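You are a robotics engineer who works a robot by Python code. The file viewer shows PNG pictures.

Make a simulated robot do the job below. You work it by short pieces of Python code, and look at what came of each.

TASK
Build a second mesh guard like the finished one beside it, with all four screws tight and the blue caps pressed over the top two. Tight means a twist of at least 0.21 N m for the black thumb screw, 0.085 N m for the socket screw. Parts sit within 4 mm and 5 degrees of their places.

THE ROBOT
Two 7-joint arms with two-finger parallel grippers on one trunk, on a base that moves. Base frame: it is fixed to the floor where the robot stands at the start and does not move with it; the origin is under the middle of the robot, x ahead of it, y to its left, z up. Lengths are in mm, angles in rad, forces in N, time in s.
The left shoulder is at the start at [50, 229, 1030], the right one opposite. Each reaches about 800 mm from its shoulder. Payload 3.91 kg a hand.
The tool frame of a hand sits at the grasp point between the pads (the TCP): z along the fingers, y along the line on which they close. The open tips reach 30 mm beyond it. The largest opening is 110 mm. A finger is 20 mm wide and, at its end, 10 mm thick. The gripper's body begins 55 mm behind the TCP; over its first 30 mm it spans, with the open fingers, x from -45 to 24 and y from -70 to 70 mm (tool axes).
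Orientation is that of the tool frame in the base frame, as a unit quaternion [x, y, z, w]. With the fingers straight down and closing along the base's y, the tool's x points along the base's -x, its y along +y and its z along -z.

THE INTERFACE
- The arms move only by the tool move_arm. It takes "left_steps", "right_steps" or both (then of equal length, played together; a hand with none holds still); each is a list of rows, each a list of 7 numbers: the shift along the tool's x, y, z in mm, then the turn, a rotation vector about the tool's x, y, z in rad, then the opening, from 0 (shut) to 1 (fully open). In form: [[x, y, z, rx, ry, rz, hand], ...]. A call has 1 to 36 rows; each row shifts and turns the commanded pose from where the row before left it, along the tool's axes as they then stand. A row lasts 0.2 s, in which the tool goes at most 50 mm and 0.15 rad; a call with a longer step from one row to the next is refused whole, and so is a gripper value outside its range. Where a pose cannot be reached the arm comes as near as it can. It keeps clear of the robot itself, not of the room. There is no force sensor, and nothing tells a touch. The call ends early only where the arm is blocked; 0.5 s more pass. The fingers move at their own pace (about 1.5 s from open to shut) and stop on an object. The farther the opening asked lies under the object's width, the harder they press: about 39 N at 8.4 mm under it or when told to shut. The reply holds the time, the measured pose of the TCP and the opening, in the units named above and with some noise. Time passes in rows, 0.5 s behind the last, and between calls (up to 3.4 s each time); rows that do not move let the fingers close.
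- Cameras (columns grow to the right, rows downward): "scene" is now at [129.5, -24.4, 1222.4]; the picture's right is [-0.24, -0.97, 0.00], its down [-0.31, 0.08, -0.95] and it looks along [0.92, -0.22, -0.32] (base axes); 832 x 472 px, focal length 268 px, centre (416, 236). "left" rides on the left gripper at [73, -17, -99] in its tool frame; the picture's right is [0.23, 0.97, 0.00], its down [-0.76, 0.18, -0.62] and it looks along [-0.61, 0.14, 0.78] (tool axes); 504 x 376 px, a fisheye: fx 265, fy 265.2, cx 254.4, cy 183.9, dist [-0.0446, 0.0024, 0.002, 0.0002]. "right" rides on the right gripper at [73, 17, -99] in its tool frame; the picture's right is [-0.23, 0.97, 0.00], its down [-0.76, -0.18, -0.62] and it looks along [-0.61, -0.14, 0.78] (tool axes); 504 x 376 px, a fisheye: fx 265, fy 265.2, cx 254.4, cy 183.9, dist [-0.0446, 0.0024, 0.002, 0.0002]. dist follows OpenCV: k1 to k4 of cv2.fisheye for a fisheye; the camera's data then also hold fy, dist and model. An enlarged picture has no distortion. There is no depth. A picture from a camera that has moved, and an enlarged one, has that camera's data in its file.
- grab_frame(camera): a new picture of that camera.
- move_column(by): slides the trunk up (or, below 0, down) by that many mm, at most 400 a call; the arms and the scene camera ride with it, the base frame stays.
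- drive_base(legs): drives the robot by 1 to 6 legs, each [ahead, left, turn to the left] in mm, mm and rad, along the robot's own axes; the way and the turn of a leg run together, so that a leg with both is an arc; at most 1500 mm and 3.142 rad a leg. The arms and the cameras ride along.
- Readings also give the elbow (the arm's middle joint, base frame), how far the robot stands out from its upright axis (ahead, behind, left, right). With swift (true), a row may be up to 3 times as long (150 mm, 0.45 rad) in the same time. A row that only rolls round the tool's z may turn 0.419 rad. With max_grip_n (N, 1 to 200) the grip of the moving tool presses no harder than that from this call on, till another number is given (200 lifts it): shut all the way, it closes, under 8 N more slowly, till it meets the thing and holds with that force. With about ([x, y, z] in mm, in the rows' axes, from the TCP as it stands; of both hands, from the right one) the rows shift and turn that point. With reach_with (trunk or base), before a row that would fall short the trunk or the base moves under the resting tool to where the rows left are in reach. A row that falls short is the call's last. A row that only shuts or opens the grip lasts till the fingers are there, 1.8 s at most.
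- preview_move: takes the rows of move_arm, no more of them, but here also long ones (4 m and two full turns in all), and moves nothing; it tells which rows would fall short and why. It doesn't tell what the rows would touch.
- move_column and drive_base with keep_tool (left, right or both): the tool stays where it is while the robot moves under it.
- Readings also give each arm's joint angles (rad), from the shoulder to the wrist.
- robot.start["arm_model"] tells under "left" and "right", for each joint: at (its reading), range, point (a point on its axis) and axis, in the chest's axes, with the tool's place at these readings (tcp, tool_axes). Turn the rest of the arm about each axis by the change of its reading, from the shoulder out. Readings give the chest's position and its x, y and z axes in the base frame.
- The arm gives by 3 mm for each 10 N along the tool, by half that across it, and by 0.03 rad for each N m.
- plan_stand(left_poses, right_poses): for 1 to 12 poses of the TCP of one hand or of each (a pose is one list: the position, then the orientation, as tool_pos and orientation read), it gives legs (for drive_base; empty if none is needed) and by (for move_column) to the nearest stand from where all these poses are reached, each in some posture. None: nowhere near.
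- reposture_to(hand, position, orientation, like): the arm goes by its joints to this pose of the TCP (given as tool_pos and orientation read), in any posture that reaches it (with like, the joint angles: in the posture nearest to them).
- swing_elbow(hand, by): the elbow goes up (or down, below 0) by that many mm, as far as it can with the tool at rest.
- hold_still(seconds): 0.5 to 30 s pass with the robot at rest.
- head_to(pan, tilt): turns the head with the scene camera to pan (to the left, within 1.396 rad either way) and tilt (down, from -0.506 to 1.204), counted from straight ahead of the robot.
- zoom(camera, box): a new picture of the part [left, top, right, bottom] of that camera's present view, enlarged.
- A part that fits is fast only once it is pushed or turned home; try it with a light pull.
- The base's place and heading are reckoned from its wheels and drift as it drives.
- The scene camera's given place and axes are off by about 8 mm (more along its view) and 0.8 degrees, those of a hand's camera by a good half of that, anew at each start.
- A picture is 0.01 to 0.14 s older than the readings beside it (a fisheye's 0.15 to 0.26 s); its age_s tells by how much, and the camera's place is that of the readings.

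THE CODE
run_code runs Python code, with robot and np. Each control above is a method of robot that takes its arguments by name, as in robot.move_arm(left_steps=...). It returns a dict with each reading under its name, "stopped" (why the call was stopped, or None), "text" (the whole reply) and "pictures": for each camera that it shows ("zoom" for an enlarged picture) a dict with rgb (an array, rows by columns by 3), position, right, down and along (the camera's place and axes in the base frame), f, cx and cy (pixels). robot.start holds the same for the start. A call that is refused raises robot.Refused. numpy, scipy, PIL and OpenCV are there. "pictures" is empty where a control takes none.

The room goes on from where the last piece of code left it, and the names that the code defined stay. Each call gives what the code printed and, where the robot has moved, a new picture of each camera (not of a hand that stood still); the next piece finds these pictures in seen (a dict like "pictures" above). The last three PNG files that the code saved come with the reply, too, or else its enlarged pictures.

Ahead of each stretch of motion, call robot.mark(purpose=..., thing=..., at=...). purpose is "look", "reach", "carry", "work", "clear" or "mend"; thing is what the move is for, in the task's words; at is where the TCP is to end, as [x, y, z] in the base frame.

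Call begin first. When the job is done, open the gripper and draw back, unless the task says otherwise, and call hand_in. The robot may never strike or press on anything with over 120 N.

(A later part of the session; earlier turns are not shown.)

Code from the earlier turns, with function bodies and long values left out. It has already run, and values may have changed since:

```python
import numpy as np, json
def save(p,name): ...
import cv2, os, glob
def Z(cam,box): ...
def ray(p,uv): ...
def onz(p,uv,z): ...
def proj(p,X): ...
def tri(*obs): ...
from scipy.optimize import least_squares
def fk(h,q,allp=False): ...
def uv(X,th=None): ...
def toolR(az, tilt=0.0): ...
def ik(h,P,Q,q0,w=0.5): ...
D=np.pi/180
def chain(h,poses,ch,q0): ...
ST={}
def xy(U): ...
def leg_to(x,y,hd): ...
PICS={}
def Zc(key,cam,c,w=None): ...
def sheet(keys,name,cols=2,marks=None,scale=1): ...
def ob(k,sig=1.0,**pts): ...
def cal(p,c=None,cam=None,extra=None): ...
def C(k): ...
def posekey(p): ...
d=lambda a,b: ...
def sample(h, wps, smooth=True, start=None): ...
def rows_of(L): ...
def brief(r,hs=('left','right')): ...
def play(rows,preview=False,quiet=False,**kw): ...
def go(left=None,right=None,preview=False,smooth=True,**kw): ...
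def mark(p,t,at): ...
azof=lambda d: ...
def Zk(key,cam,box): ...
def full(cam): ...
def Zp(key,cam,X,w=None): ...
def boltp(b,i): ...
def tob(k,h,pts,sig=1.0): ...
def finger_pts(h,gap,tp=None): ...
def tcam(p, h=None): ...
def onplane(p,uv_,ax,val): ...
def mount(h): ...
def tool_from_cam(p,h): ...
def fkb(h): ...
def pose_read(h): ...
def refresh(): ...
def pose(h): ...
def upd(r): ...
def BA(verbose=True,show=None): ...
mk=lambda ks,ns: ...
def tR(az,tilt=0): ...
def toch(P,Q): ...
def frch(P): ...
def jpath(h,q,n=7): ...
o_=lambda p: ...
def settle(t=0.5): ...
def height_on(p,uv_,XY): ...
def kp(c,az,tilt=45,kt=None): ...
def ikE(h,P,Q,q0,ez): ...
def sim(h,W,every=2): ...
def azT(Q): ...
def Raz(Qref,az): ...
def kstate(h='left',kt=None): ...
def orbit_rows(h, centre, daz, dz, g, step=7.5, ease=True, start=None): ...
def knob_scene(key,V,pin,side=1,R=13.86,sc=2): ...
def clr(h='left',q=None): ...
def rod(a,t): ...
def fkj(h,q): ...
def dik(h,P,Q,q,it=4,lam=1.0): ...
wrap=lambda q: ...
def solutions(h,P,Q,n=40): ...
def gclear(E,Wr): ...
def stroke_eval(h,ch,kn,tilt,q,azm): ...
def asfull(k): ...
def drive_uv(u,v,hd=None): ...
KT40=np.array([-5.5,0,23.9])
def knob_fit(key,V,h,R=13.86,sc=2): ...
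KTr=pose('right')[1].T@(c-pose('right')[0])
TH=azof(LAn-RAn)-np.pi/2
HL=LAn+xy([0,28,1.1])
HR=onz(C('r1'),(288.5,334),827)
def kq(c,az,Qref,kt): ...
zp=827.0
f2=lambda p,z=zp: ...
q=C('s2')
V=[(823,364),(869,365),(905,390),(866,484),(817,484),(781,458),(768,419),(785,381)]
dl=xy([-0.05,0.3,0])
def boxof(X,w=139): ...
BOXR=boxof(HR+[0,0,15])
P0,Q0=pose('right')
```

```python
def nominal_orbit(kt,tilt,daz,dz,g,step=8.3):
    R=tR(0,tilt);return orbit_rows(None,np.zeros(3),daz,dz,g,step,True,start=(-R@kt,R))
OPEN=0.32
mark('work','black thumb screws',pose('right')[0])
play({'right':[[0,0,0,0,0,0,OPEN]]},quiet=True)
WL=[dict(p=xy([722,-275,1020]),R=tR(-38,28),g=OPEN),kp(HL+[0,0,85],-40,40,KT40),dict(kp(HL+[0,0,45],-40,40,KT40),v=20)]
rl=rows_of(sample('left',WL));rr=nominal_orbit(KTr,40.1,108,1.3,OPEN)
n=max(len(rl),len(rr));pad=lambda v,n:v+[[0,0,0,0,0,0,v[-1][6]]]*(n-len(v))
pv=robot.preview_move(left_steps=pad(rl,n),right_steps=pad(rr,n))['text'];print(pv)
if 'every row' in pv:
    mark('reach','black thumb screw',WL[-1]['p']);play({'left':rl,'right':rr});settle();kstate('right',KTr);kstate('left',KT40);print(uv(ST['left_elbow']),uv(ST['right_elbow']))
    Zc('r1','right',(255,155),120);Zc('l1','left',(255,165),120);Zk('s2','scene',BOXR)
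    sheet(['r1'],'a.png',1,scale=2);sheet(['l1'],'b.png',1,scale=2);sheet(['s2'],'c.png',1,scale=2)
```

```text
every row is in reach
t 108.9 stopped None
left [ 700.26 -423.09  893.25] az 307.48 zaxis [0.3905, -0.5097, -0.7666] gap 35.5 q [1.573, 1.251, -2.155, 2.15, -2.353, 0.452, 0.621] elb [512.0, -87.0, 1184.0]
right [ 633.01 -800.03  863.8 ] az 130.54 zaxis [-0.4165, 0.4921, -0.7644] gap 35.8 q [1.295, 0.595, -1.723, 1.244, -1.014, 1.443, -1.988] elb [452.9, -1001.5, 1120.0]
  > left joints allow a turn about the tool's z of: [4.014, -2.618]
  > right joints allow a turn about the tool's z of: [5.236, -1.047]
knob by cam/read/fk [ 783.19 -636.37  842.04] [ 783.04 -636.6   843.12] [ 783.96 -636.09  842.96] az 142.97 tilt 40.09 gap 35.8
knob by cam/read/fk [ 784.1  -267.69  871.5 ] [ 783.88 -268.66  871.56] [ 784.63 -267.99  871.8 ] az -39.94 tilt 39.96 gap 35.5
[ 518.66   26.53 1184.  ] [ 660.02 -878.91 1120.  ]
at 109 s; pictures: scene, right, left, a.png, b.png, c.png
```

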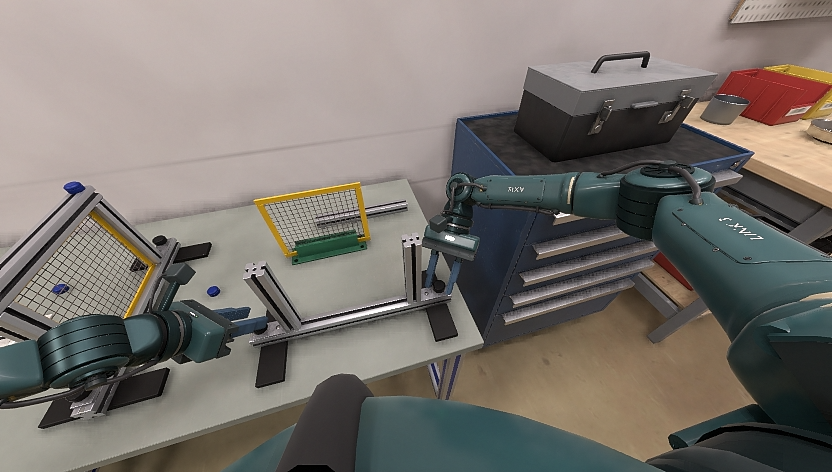

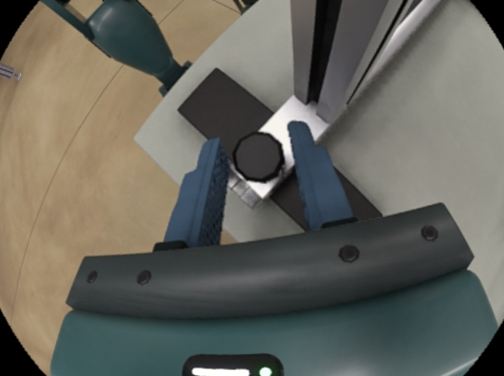

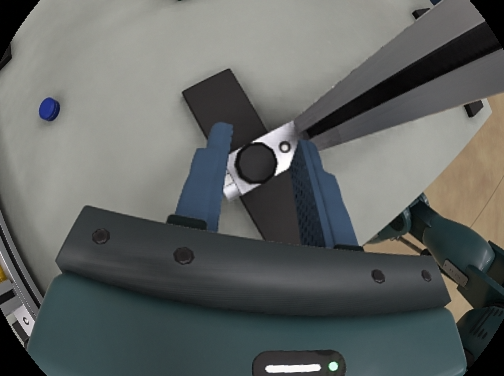

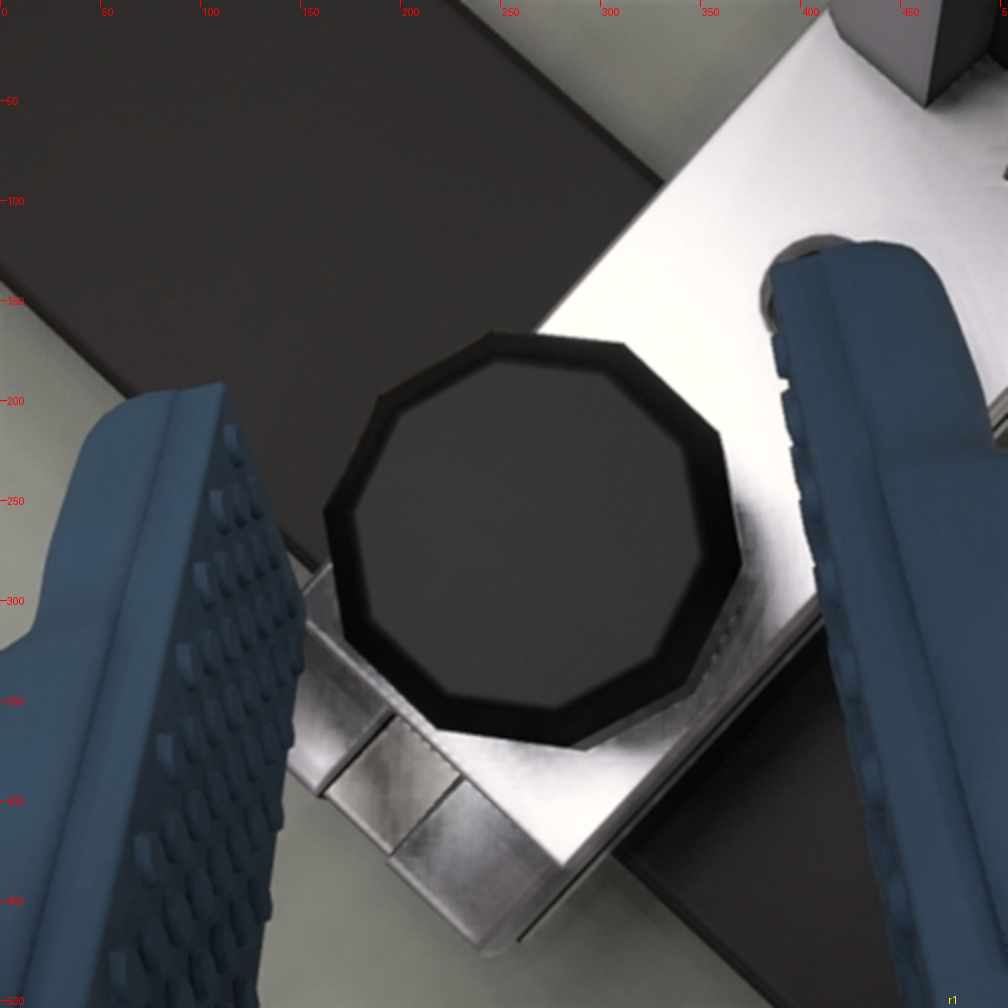

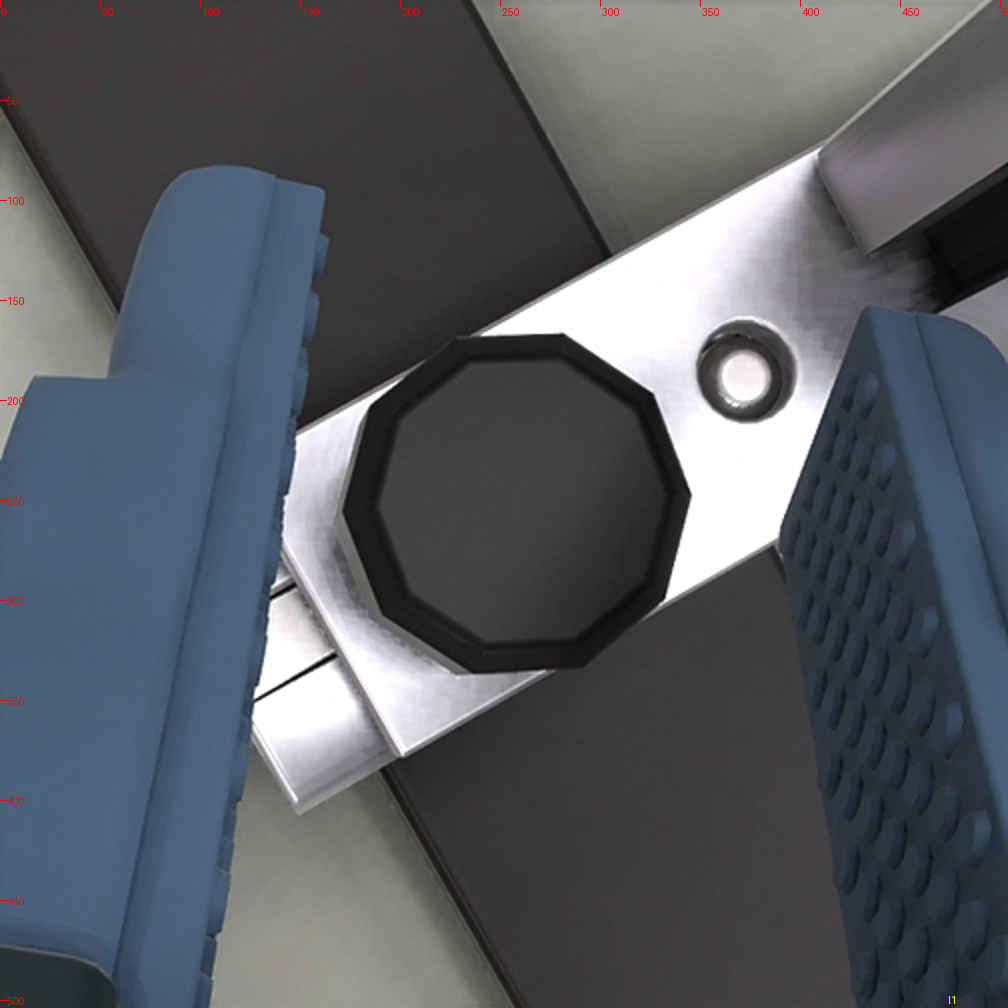

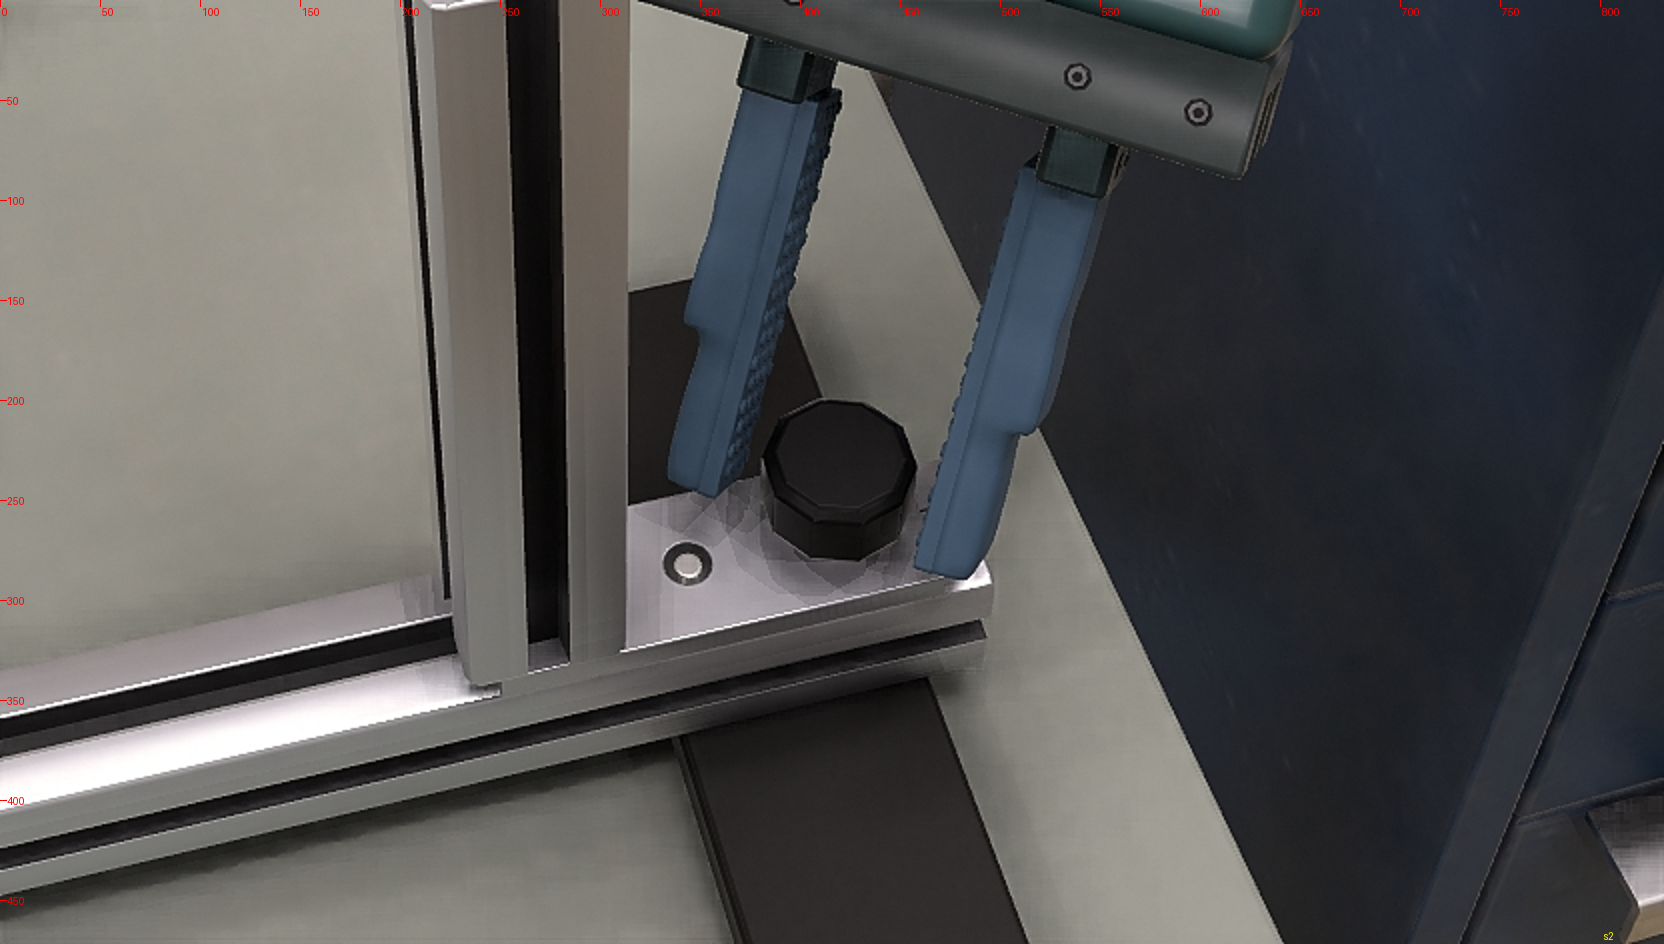

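```python
PICS['kR1']=PICS['s2']
cR,phR=knob_fit('r1',[(491,330),(623,343),(720,434),(742,564),(682,688),(568,746),(436,728),(343,635),(324,512),(380,397)],'right')
cL,phL=knob_fit('l1',[(459,337),(564,334),(655,394),(691,494),(664,601),(582,666),(470,668),(381,614),(342,513),(370,404)],'left')
q=C('l1');print('pin',f2((743,378),825.9),'corner',f2((405,752)))
r=upd(robot.swing_elbow(hand='left',by=-95));brief(r,['left']);settle();kstate('left',KT40);print(uv(ST['left_elbow']))
Zc('l1','left',(255,165),120);sheet(['l1'],'b.png',1,scale=2)
```

```text
knob [ 782.9  -636.04  844.19] vertex az 34.6 in tool [-3.79  0.14 22.44] rel az -0.3 rms 0.16
knob [ 783.51 -268.75  845.57] vertex az 27.1 in tool [-21.98   1.18  43.92] rel az -4.9 rms 0.21
pin [ 783.37 -297.03  825.9 ] corner [ 769.19 -252.82  827.  ]
t 111.7 stopped None
left [ 700.17 -423.06  893.36] az 307.47 zaxis [0.3899, -0.5097, -0.7669] gap 35.5 q [0.44, 1.229, -0.86, 2.155, -2.18, 0.742, 0.202] elb [464.2, -78.3, 1089.6]
knob by cam/read/fk [ 784.07 -267.78  871.4 ] [ 783.85 -268.71  871.56] [ 783.94 -266.6   871.17] az -39.94 tilt 39.94 gap 35.5
[ 470.11   24.61 1089.6 ]
at 112 s; pictures: scene, b.png
```

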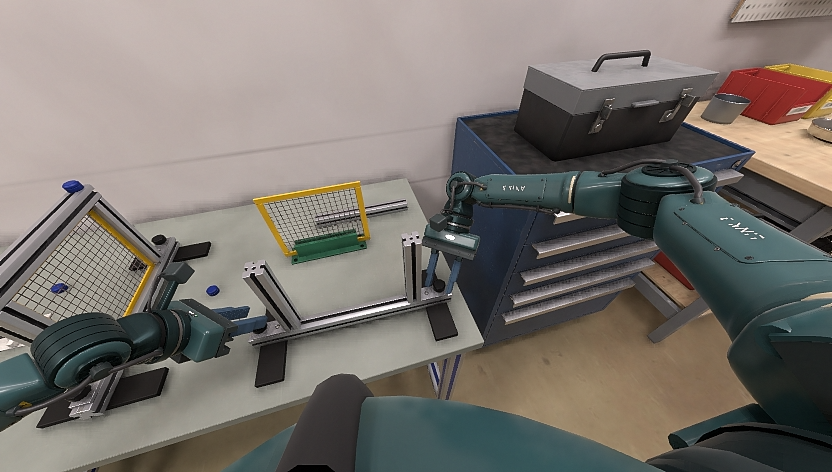

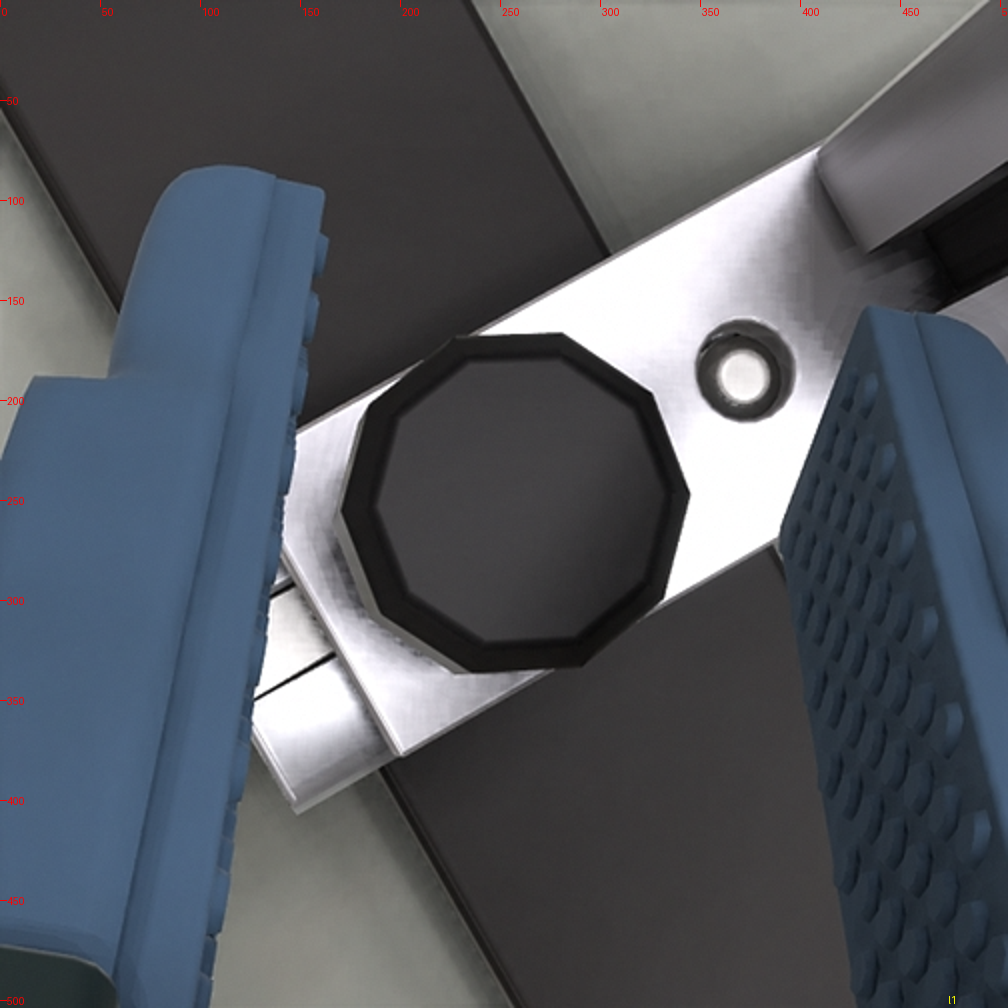

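```python
wl=kp(cL+[0,0,0.3],-44.9,40,KT40);P0,Q0=pose('right')
go(left=[dict(p=wl['p']+[0,0,10],R=wl['R'],v=10),dict(p=wl['p'],v=6)],right=[dict(p=P0+xy([-0.3,0.3,2.2]),n=2)]);settle()
kstate('left',KT40);kstate('right',KTr)
print(robot.preview_move(left_steps=nominal_orbit(KT40,40,-108,-1.3,OPEN))['text'])
Zc('r1','right',(255,155),120);Zc('l1','left',(255,155),120)
sheet(['r1'],'a.png',1,scale=2);sheet(['l1'],'b.png',1,scale=2)
```

```text
t 113.4 stopped None
left [ 699.42 -423.16  866.86] az 302.66 zaxis [0.3463, -0.5413, -0.7662] gap 35.5 q [0.433, 1.203, -0.906, 2.073, -2.1, 0.672, 0.023] elb [465.2, -83.8, 1082.4]
right [ 633.21 -799.45  866.15] az 130.43 zaxis [-0.4173, 0.492, -0.764] gap 35.8 q [1.304, 0.602, -1.721, 1.258, -1.012, 1.447, -1.976] elb [451.3, -1001.6, 1115.5]
  > left joints allow a turn about the tool's z of: [3.142, -3.84]
  > right joints allow a turn about the tool's z of: [5.236, -1.047]
knob by cam/read/fk [ 782.64 -268.78  845.02] [ 781.82 -269.07  846.26] [ 782.76 -267.61  844.59] az -44.74 tilt 39.98 gap 35.5
knob by cam/read/fk [ 783.21 -635.78  844.3 ] [ 783.43 -636.65  844.52] [ 783.15 -634.62  844.33] az 142.99 tilt 40.18 gap 35.8
every row is in reach
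at 114 s; pictures: scene, left, a.png, b.png
```

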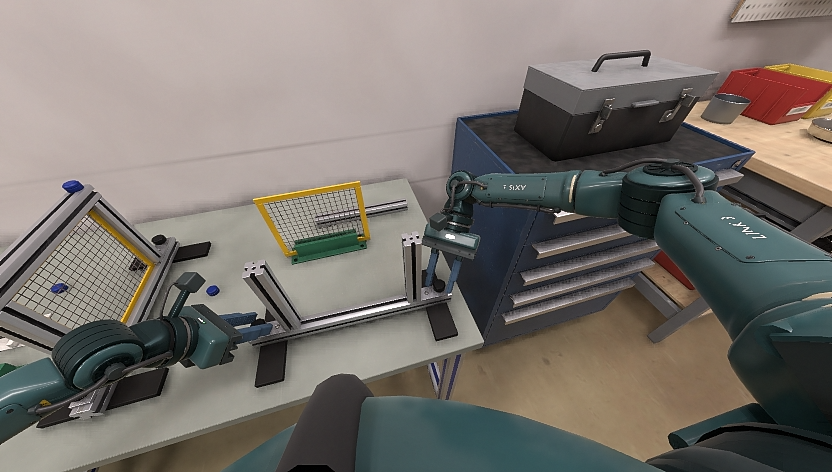

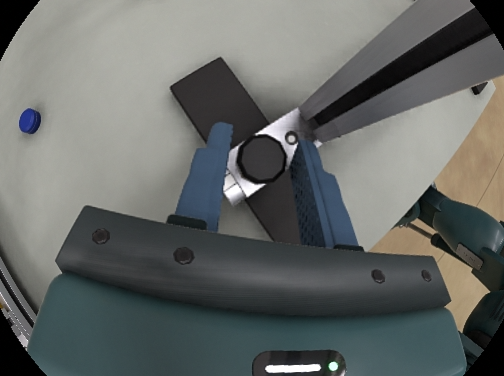

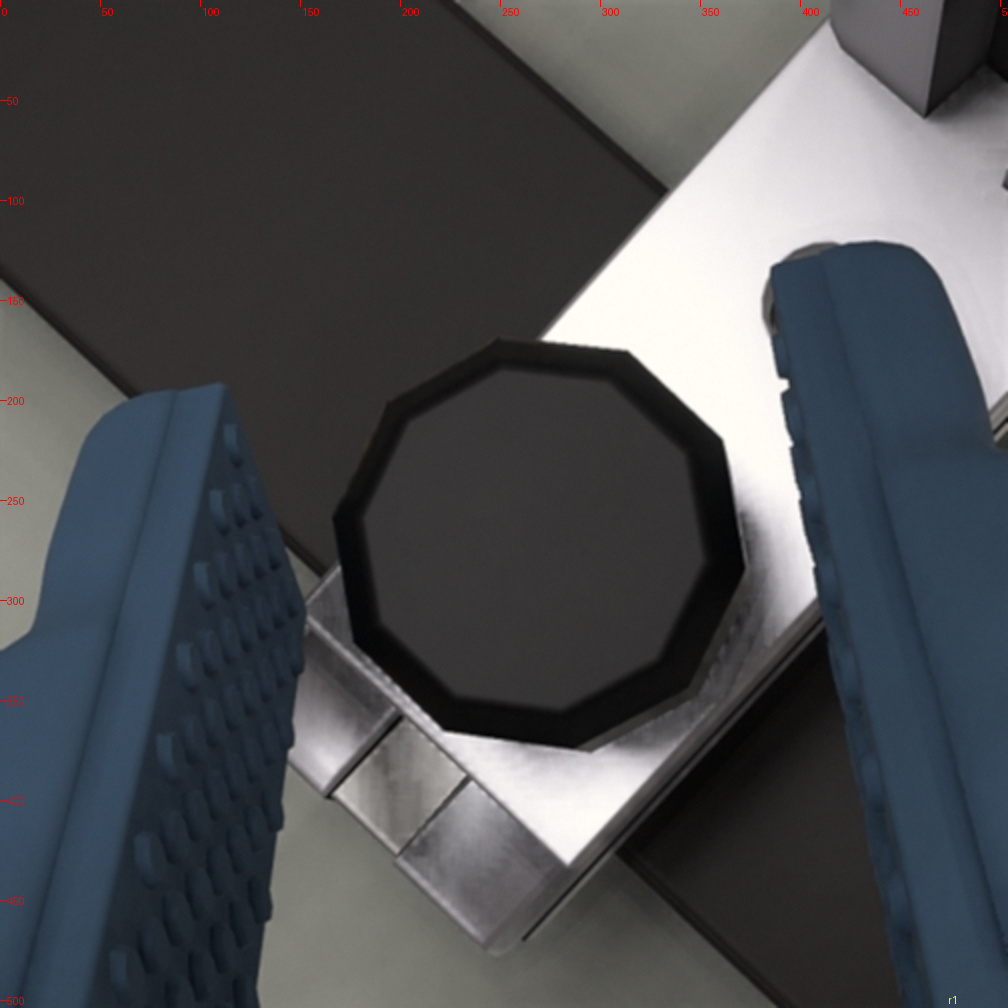

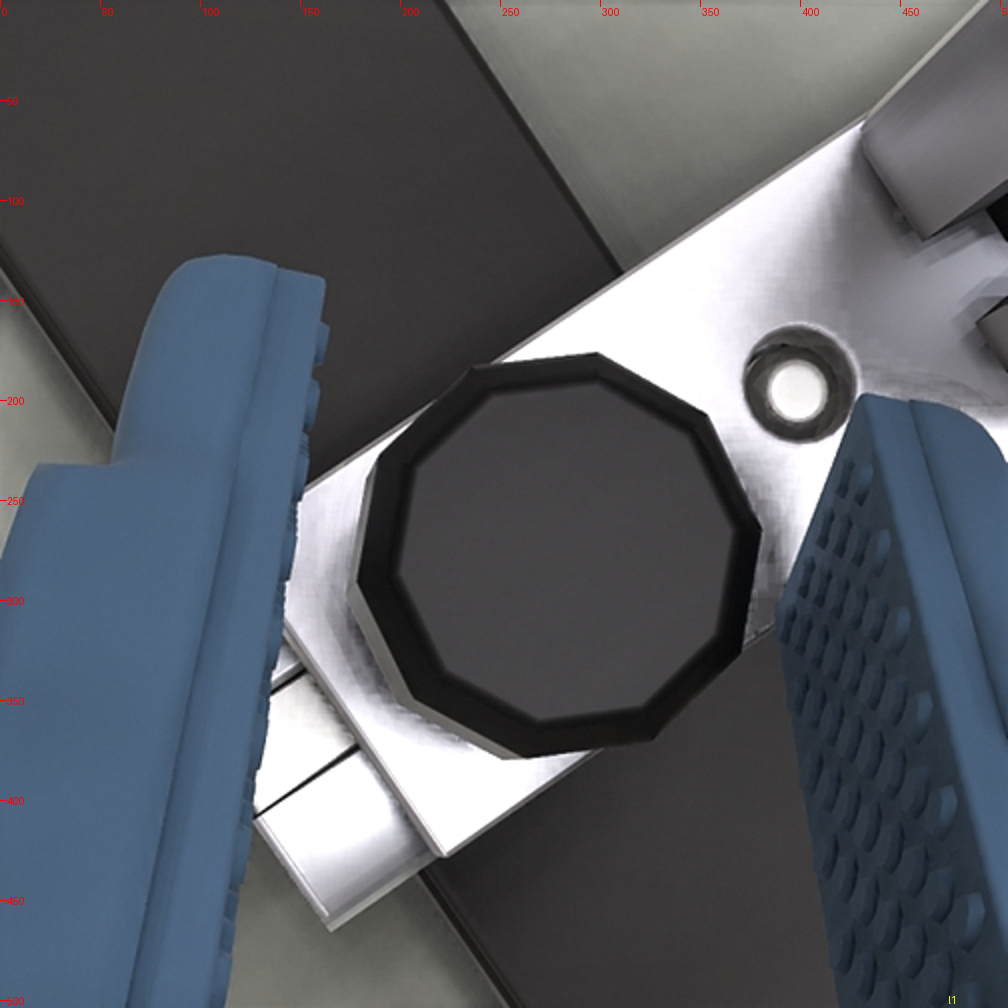

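```python
cR,phR=knob_fit('r1',[(499,338),(628,351),(723,440),(745,568),(686,689),(574,746),(444,729),(354,640),(333,518),(388,404)],'right')
cL,phL=knob_fit('l1',[(472,366),(597,352),(707,414),(762,530),(739,655),(653,738),(525,756),(413,699),(357,580),(379,455)],'left')
def errT(h,c):
    P,Q=pose(h);return Q.T@(c-P)-KT40
eL,eR=errT('left',cL),errT('right',cR);print(eL,eR)
if max(np.abs(eL).max(),np.abs(eR).max())<1.2:
    mark('work','black thumb screws',pose('left')[0])
    z=[0,0,0,0,0,0,0]
    play({'left':[z],'right':[z]},max_grip_n=15)
    st=nominal_orbit(KT40,40,-108,-1.3,0)
    play({'left':st,'right':st});settle();kstate('left',KT40);kstate('right',KT40);print(uv(ST['left_elbow']),uv(ST['right_elbow']))
    BOXL=boxof(HL+[0,0,15]);Zk('kL1','scene',BOXL);Zc('r1','right',(255,155),120);Zc('l1','left',(255,155),120)
    sheet(['kL1'],'a.png',1,scale=2);sheet(['l1','r1'],'b.png',2)
```

```text
knob [ 783.02 -635.39  844.02] vertex az 34.8 in tool [-5.4   0.24 24.28] rel az -0.2 rms 0.13
knob [ 782.52 -269.08  844.98] vertex az 27.4 in tool [-5.43  0.3  24.01] rel az 0.2 rms 0.12
[0.07 0.3  0.11] [0.1  0.24 0.38]
t 114.6 stopped None
left [ 699.25 -423.38  866.89] az 302.62 zaxis [0.345, -0.5423, -0.7661] gap 27.0 q [0.433, 1.204, -0.906, 2.075, -2.096, 0.672, 0.021] elb [464.8, -84.5, 1082.5]
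right [ 633.38 -799.31  866.02] az 130.32 zaxis [-0.4153, 0.4929, -0.7646] gap 27.1 q [1.304, 0.604, -1.721, 1.26, -1.012, 1.443, -1.974] elb [451.3, -1001.6, 1115.5]
  > left joints allow a turn about the tool's z of: [3.142, -3.84]
  > right joints allow a turn about the tool's z of: [5.236, -1.047]
t 118.3 stopped None
left [ 715.18 -431.04  867.35] az 194.30 zaxis [-0.622, -0.158, -0.7669] gap 27.0 q [1.011, 0.648, -1.171, 1.18, -1.421, 1.848, -2.154] elb [596.3, -224.5, 1061.1]
right [ 615.95 -795.77  865.83] az 22.58 zaxis [0.5983, 0.2496, -0.7614] gap 27.1 q [1.103, 1.025, -1.712, 2.161, -2.669, 0.754, 0.935] elb [335.0, -1073.8, 1107.0]
  > left joints allow a turn about the tool's z of: [0.698, -5.236]
  > right joints allow a turn about the tool's z of: [3.491, -4.363]
knob by cam/read/fk [ 781.93 -269.97  845.49] [ 782.66 -270.05  845.94] [ 784.2  -267.93  845.4 ] az -153.11 tilt 39.91 gap 27.0
knob by cam/read/fk [ 783.61 -636.07  844.07] [ 782.63 -635.28  844.33] [ 782.89 -633.74  844.87] az 35.16 tilt 40.42 gap 27.1
[ 630.87  -89.33 1061.1 ] [ 560.86 -974.08 1111.3 ]
at 119 s; pictures: scene, right, left, a.png, b.png
```

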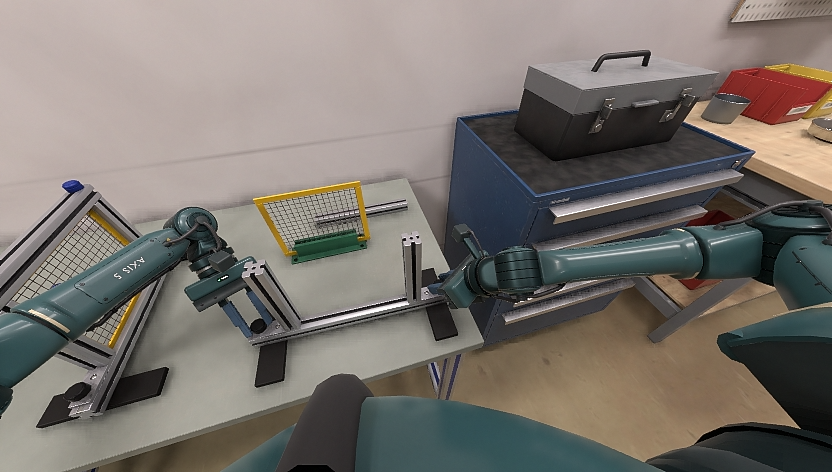

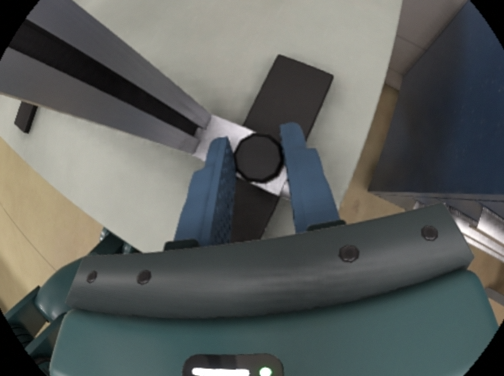

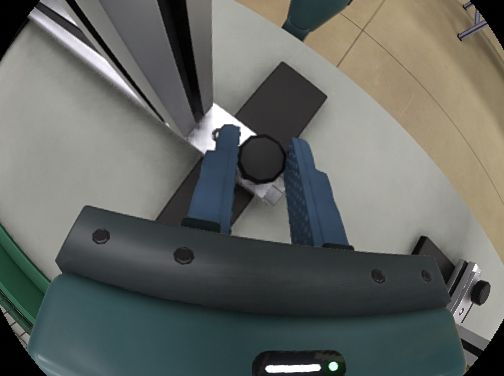

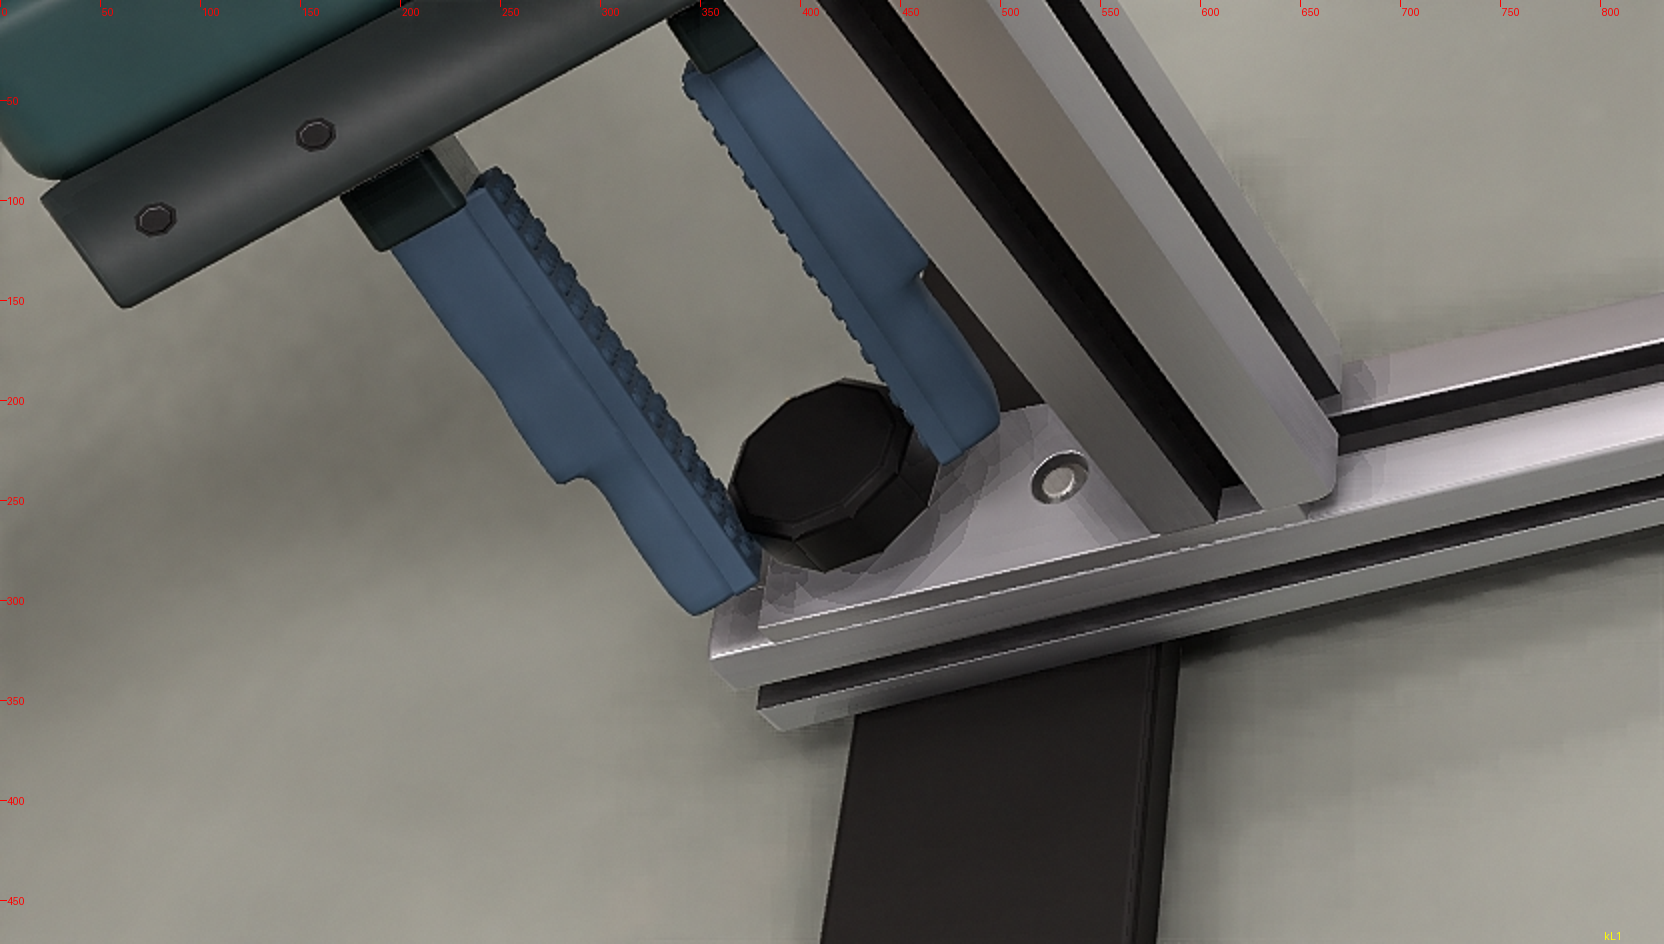

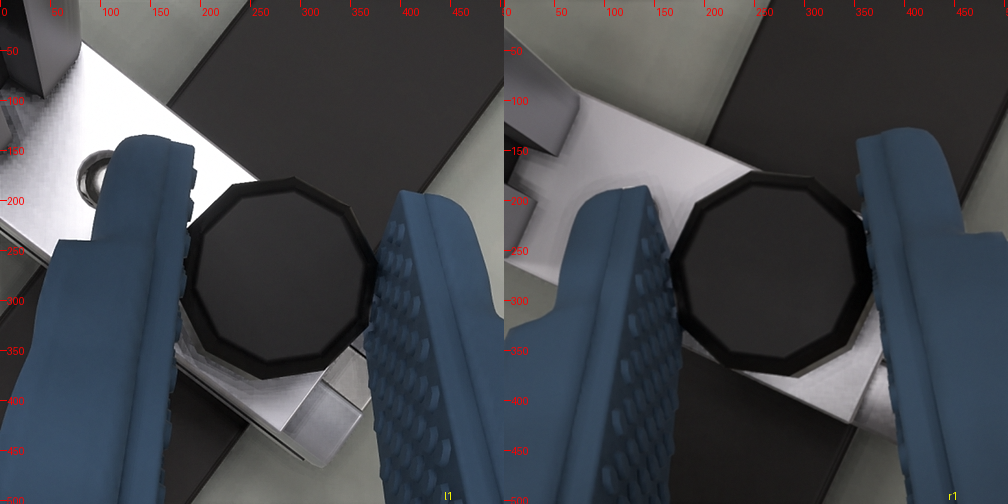

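```python
from scipy import ndimage as ndi
def gray(p): return p['rgb'].astype(float).mean(2)
def patch_shift(ref,img,c,hw=16,s=14):
    x,y=int(c[0]),int(c[1]);T=ref[y-hw:y+hw,x-hw:x+hw].astype(np.float32);I=img[y-hw-s:y+hw+s,x-hw-s:x+hw+s].astype(np.float32)
    M=cv2.matchTemplate(I,T,cv2.TM_CCOEFF_NORMED);j,i=np.unravel_index(M.argmax(),M.shape);j=int(np.clip(j,1,2*s-1));i=int(np.clip(i,1,2*s-1))
    sp=lambda a,b,c_:0.5*(a-c_)/(a-2*b+c_)
    return np.array([i-s+sp(*M[j,i-1:i+2]),j-s+sp(*M[j-1:j+2,i])]),M.max()
def low_edge(img,xs,y0,y1):
    g=ndi.gaussian_filter(img,1.0);out=[]
    for x in xs:
        dcol=np.diff(g[y0:y1,x]);k=int(np.clip(dcol.argmax(),1,len(dcol)-2));a,b,c_=dcol[k-1:k+2];out.append(y0+k+0.5*(a-c_)/(a-2*b+c_))
    return np.mean(out)
TRK={'right':('kR1',(344,282),(398,442),(250,292)),'left':('kL1',(529,240),(404,446),(255,300))}
def track(h,p):
    k,pin,(x0,x1),(y0,y1)=TRK[h];ref=gray(PICS[k]);img=gray(p)
    sh,sc=patch_shift(ref,img,pin);dx=int(round(sh[0]));dy=int(round(sh[1]))
    e=low_edge(img,range(x0+dx,x1+dx),y0+dy,y1+dy)-sh[1]-low_edge(ref,range(x0,x1),y0,y1)
    return round(e,2),sh.round(1).tolist()
NS={'left':1,'right':2}
def cycle(hs=('left','right'),adv=0.3,press=1.0,daz=108):
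    play({h:[[0,0,0,0,0,0,OPEN]] for h in hs},quiet=True)
    r=play({h:nominal_orbit(KT40,40,daz,press,OPEN) for h in hs},quiet=True)
    if r['stopped']: return False
    r=play({h:[[0,0,0,0,0,0,0]] for h in hs},quiet=True)
    out={'gap0':[ST[h+'_finger_gap'] for h in hs]}
    if 'right' in hs: out['R']=track('right',Zk('kR','scene',BOXR))
    r=play({h:nominal_orbit(KT40,40,-daz,-press-adv,0) for h in hs},quiet=True)
    for h in hs: NS[h]+=1
    if 'left' in hs: out['L']=track('left',Zk('kL','scene',BOXL))
    print(NS,out,'gap',[ST[h+'_finger_gap'] for h in hs],'z',[round((pose(h)[0]+pose(h)[1]@KT40)[2],1) for h in hs],'az',[round(azT(pose(h)[1]),1) for h in hs],'elbz',[ST[h+'_elbow'][2] for h in hs],'q5,6',[ST[h+'_joint angles'][4:6] for h in hs],'t',r['time_s'])
    return not r['stopped']
print(track('right',PICS['kR0']))
for i in range(3):
    if not cycle(): break
settle();Zc('r1','right',(255,155),120);Zc('l1','left',(255,155),120)
sheet(['kL','kR'],'a.png',2);sheet(['l1','r1'],'b.png',2)
```

```text
(np.float64(-0.43), [-0.30000001192092896, 2.700000047683716])
{'left': 2, 'right': 3} {'gap0': [27.1, 26.6], 'R': (np.float64(0.4), [0.10000000149011612, -5.0]), 'L': (np.float64(1.11), [-0.10000000149011612, -0.800000011920929])} gap [27.1, 26.6] z [np.float64(845.8), np.float64(844.8)] az [np.float64(-153.1), np.float64(35.5)] elbz [1062.3, 1111.0] q5,6 [[-1.414, 1.848], [-2.665, 0.742]] t 127.7
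{'left': 3, 'right': 4} {'gap0': [27.2, 27.1], 'R': (np.float64(0.85), [0.20000000298023224, -0.10000000149011612]), 'L': (np.float64(0.94), [2.0, 3.9000000953674316])} gap [27.2, 27.1] z [np.float64(844.2), np.float64(844.2)] az [np.float64(-152.9), np.float64(35.5)] elbz [1064.2, 1109.6] q5,6 [[-1.401, 1.831], [-2.674, 0.744]] t 136.0
{'left': 4, 'right': 5} {'gap0': [26.9, 26.9], 'R': (np.float64(1.38), [0.30000001192092896, -1.899999976158142]), 'L': (np.float64(2.74), [1.899999976158142, 3.0999999046325684])} gap [26.8, 26.9] z [np.float64(843.5), np.float64(843.0)] az [np.float64(-153.0), np.float64(35.5)] elbz [1067.5, 1116.2] q5,6 [[-1.395, 1.827], [-2.677, 0.737]] t 144.8
at 145 s; pictures: scene, a.png, b.png
```

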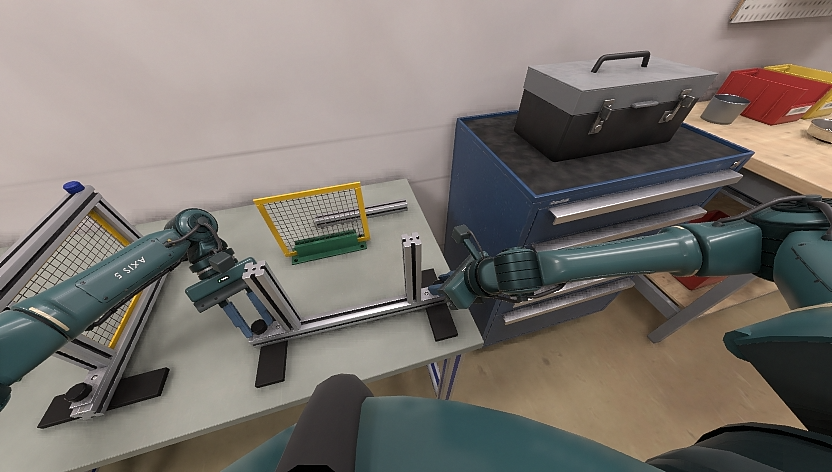

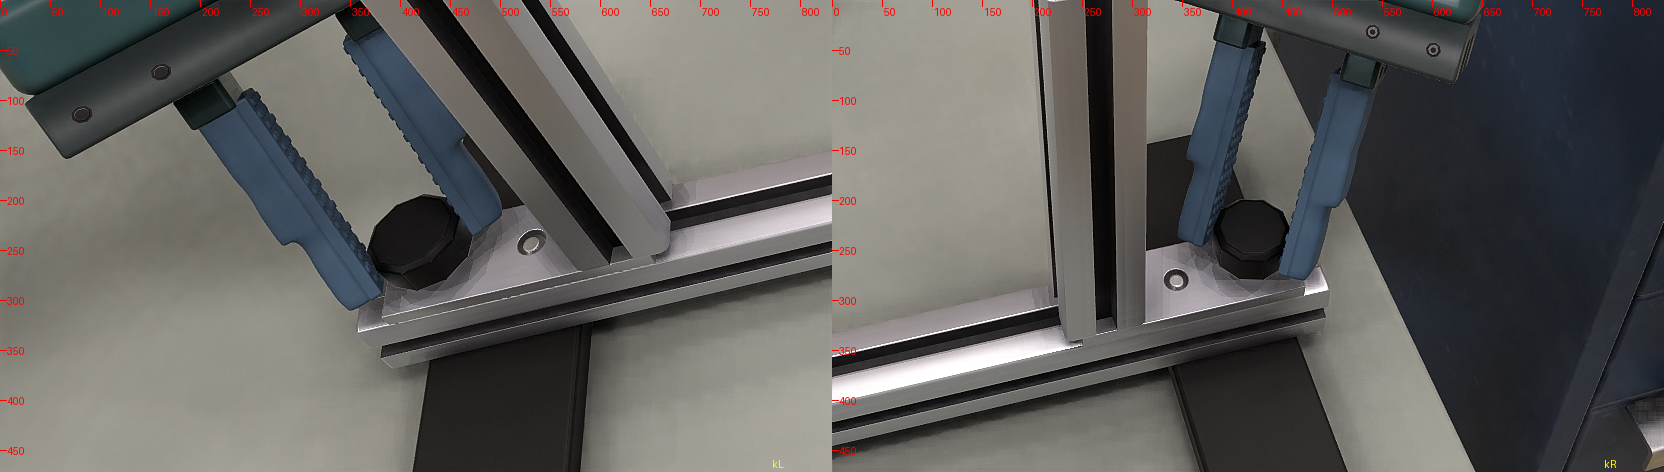

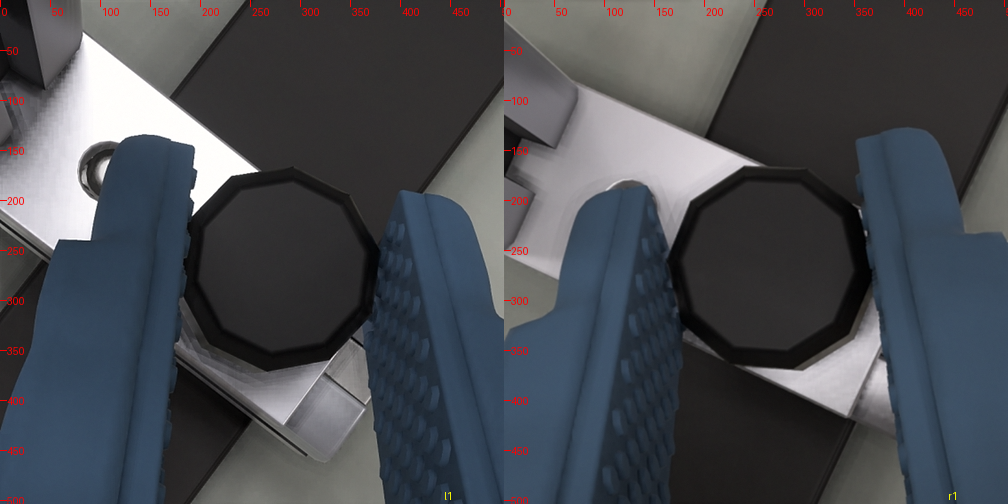

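```python
def auto_knob(key,h,c0=None,ph0=None,Rin=12.3,draw=None):
    p=PICS[key];q=C(key);P,Q=p['tool'][h];img=ndi.gaussian_filter(gray(p),1.2)
    x=np.r_[(P+Q@KT40 if c0 is None else c0)+[0,0,7],azT(Q)*D if ph0 is None else ph0]
    ts=np.linspace(0.2,0.8,6)
    def model(x,dr=0):
        a=TH+x[3]+np.arange(11)*36*D;Vv=np.stack([np.cos(a),np.sin(a),0*a],1)*(Rin+dr)+x[:3]
        return np.concatenate([Vv[i]+(Vv[i+1]-Vv[i])*ts[:,None] for i in range(10)])
    for W_ in (2.6,1.2,0.6):
        m=proj(q,model(x));n=proj(q,model(x,1.0))-m;S=np.linspace(-W_,W_,53)
        pts=m[:,None,:]+n[:,None,:]*S[None,:,None];I=ndi.map_coordinates(img,[pts[...,1],pts[...,0]],order=1)
        I=np.log(I+8);G=-np.gradient(I,axis=1);G*=(I<np.log(90))
        k=G.argmax(1);tgt=m+n*S[k][:,None];nn=n/np.linalg.norm(n,axis=1)[:,None]**2
        s=least_squares(lambda x:((proj(q,model(x))-tgt)*nn).sum(1),x,loss='cauchy',f_scale=0.15,x_scale=[1,1,3,0.05]);x=s.x
    c=x[:3]-[0,0,7];res=np.abs(s.fun)
    if draw: sheet([key],draw,1,marks={key:proj(q,model(x))[::3]},scale=2)
    return c,x[3],Q.T@(c-P)-KT40,((x[3]/D-azT(Q))+18)%36-18,(res<0.15).mean()
for k,h in(('l1','left'),('r1','right')):
    o=auto_knob(k,h,draw=h+'.png');print(uv(o[0]),o[2],o[3],o[4])
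knob_fit('l1',[(233,176),(294,166),(349,194),(189,220),(332,358),(271,370),(214,341)],'left',sc=1)
knob_fit('r1',[(243,166),(305,169),(191,201),(167,260),(221,360),(283,369)],'right',sc=1)
```

```text
[ 782.23 -269.24  840.26] [-0.73  0.61  3.65] 5.165249529112572 0.35
[ 783.86 -635.35  836.9 ] [-2.52 -0.8   5.91] 14.24358954364076 0.45
knob [ 782.48 -269.27  842.63] vertex az 30.3 in tool [-4.87  0.46 25.61] rel az 3.3 rms 0.18
knob [ 783.61 -636.01  840.47] vertex az 1.1 in tool [-6.18 -0.41 26.69] rel az 1.6 rms 0.34
at 145 s; pictures: left.png, right.png
```

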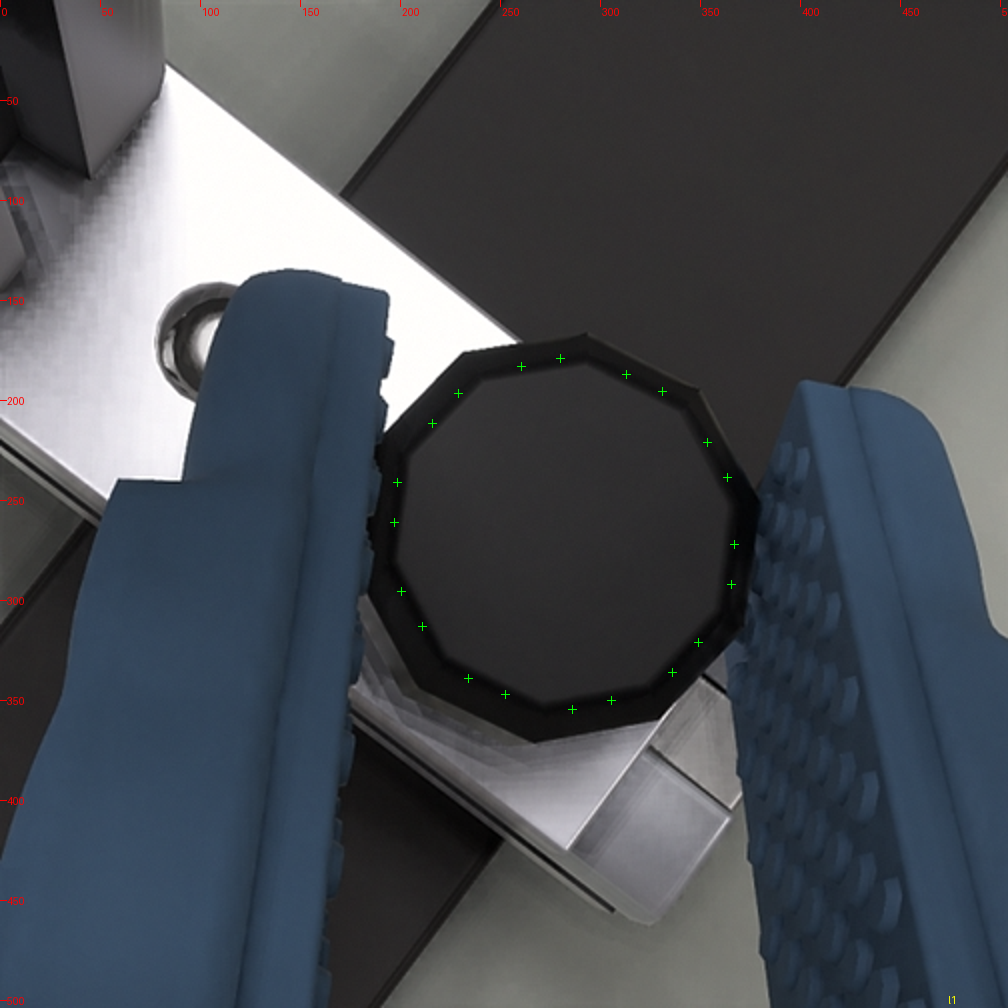

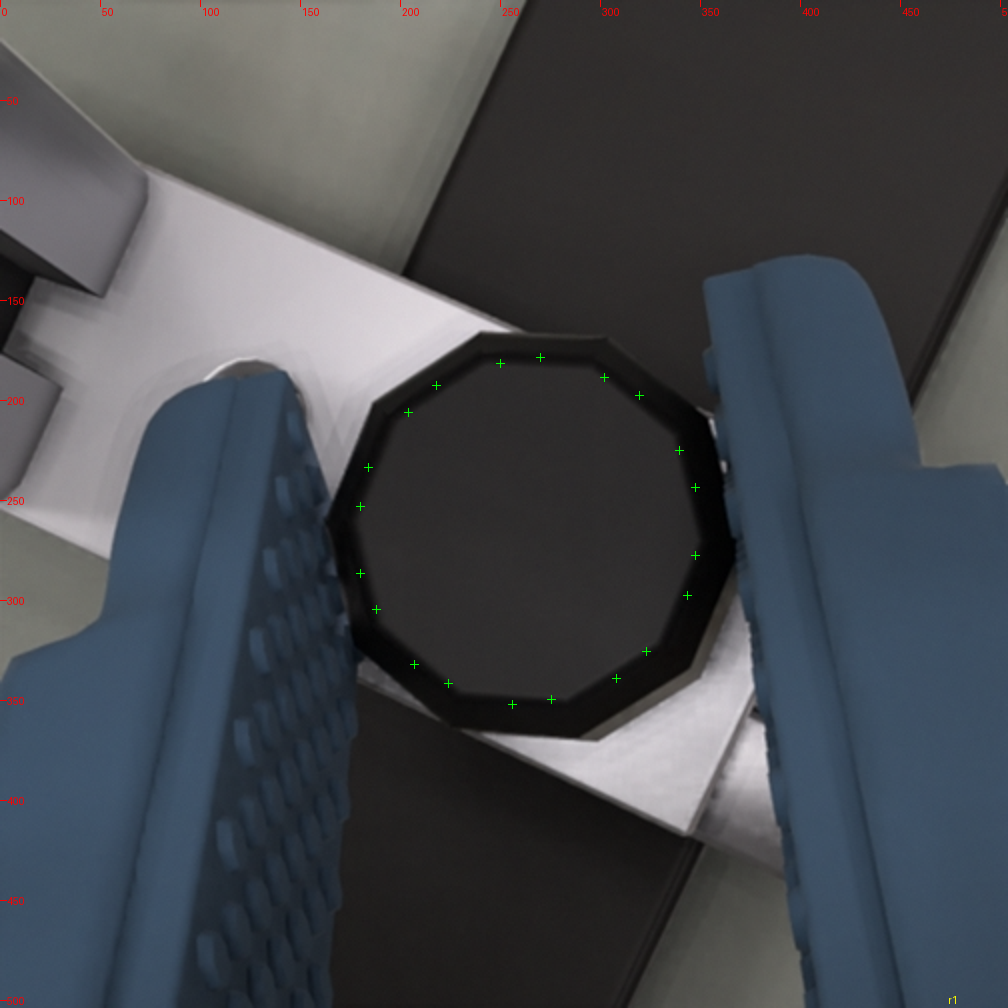

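```python
hs=('left','right')
play({h:[[0,0,0,0,0,0,OPEN]] for h in hs},quiet=True)
play({h:nominal_orbit(KT40,40,108,1.0,OPEN) for h in hs},quiet=True);settle()
kstate('left',KT40);kstate('right',KT40);print(track('right',Zk('kR','scene',BOXR)))
Zc('r1','right',(255,155),120);Zc('l1','left',(255,155),120)
sheet(['r1'],'a.png',1,scale=2);sheet(['l1'],'b.png',1,scale=2)
```

```text
knob by cam/read/fk [ 782.95 -265.18  844.4 ] [ 782.63 -266.75  846.06] [ 783.63 -265.99  844.91] az -44.95 tilt 39.85 gap 34.8
knob by cam/read/fk [ 783.35 -639.29  842.27] [ 781.65 -637.93  842.82] [ 783.58 -638.76  844.36] az 142.83 tilt 40.48 gap 34.8
(np.float64(2.06), [0.10000000149011612, -5.900000095367432])
at 150 s; pictures: scene, right, left, a.png, b.png
```

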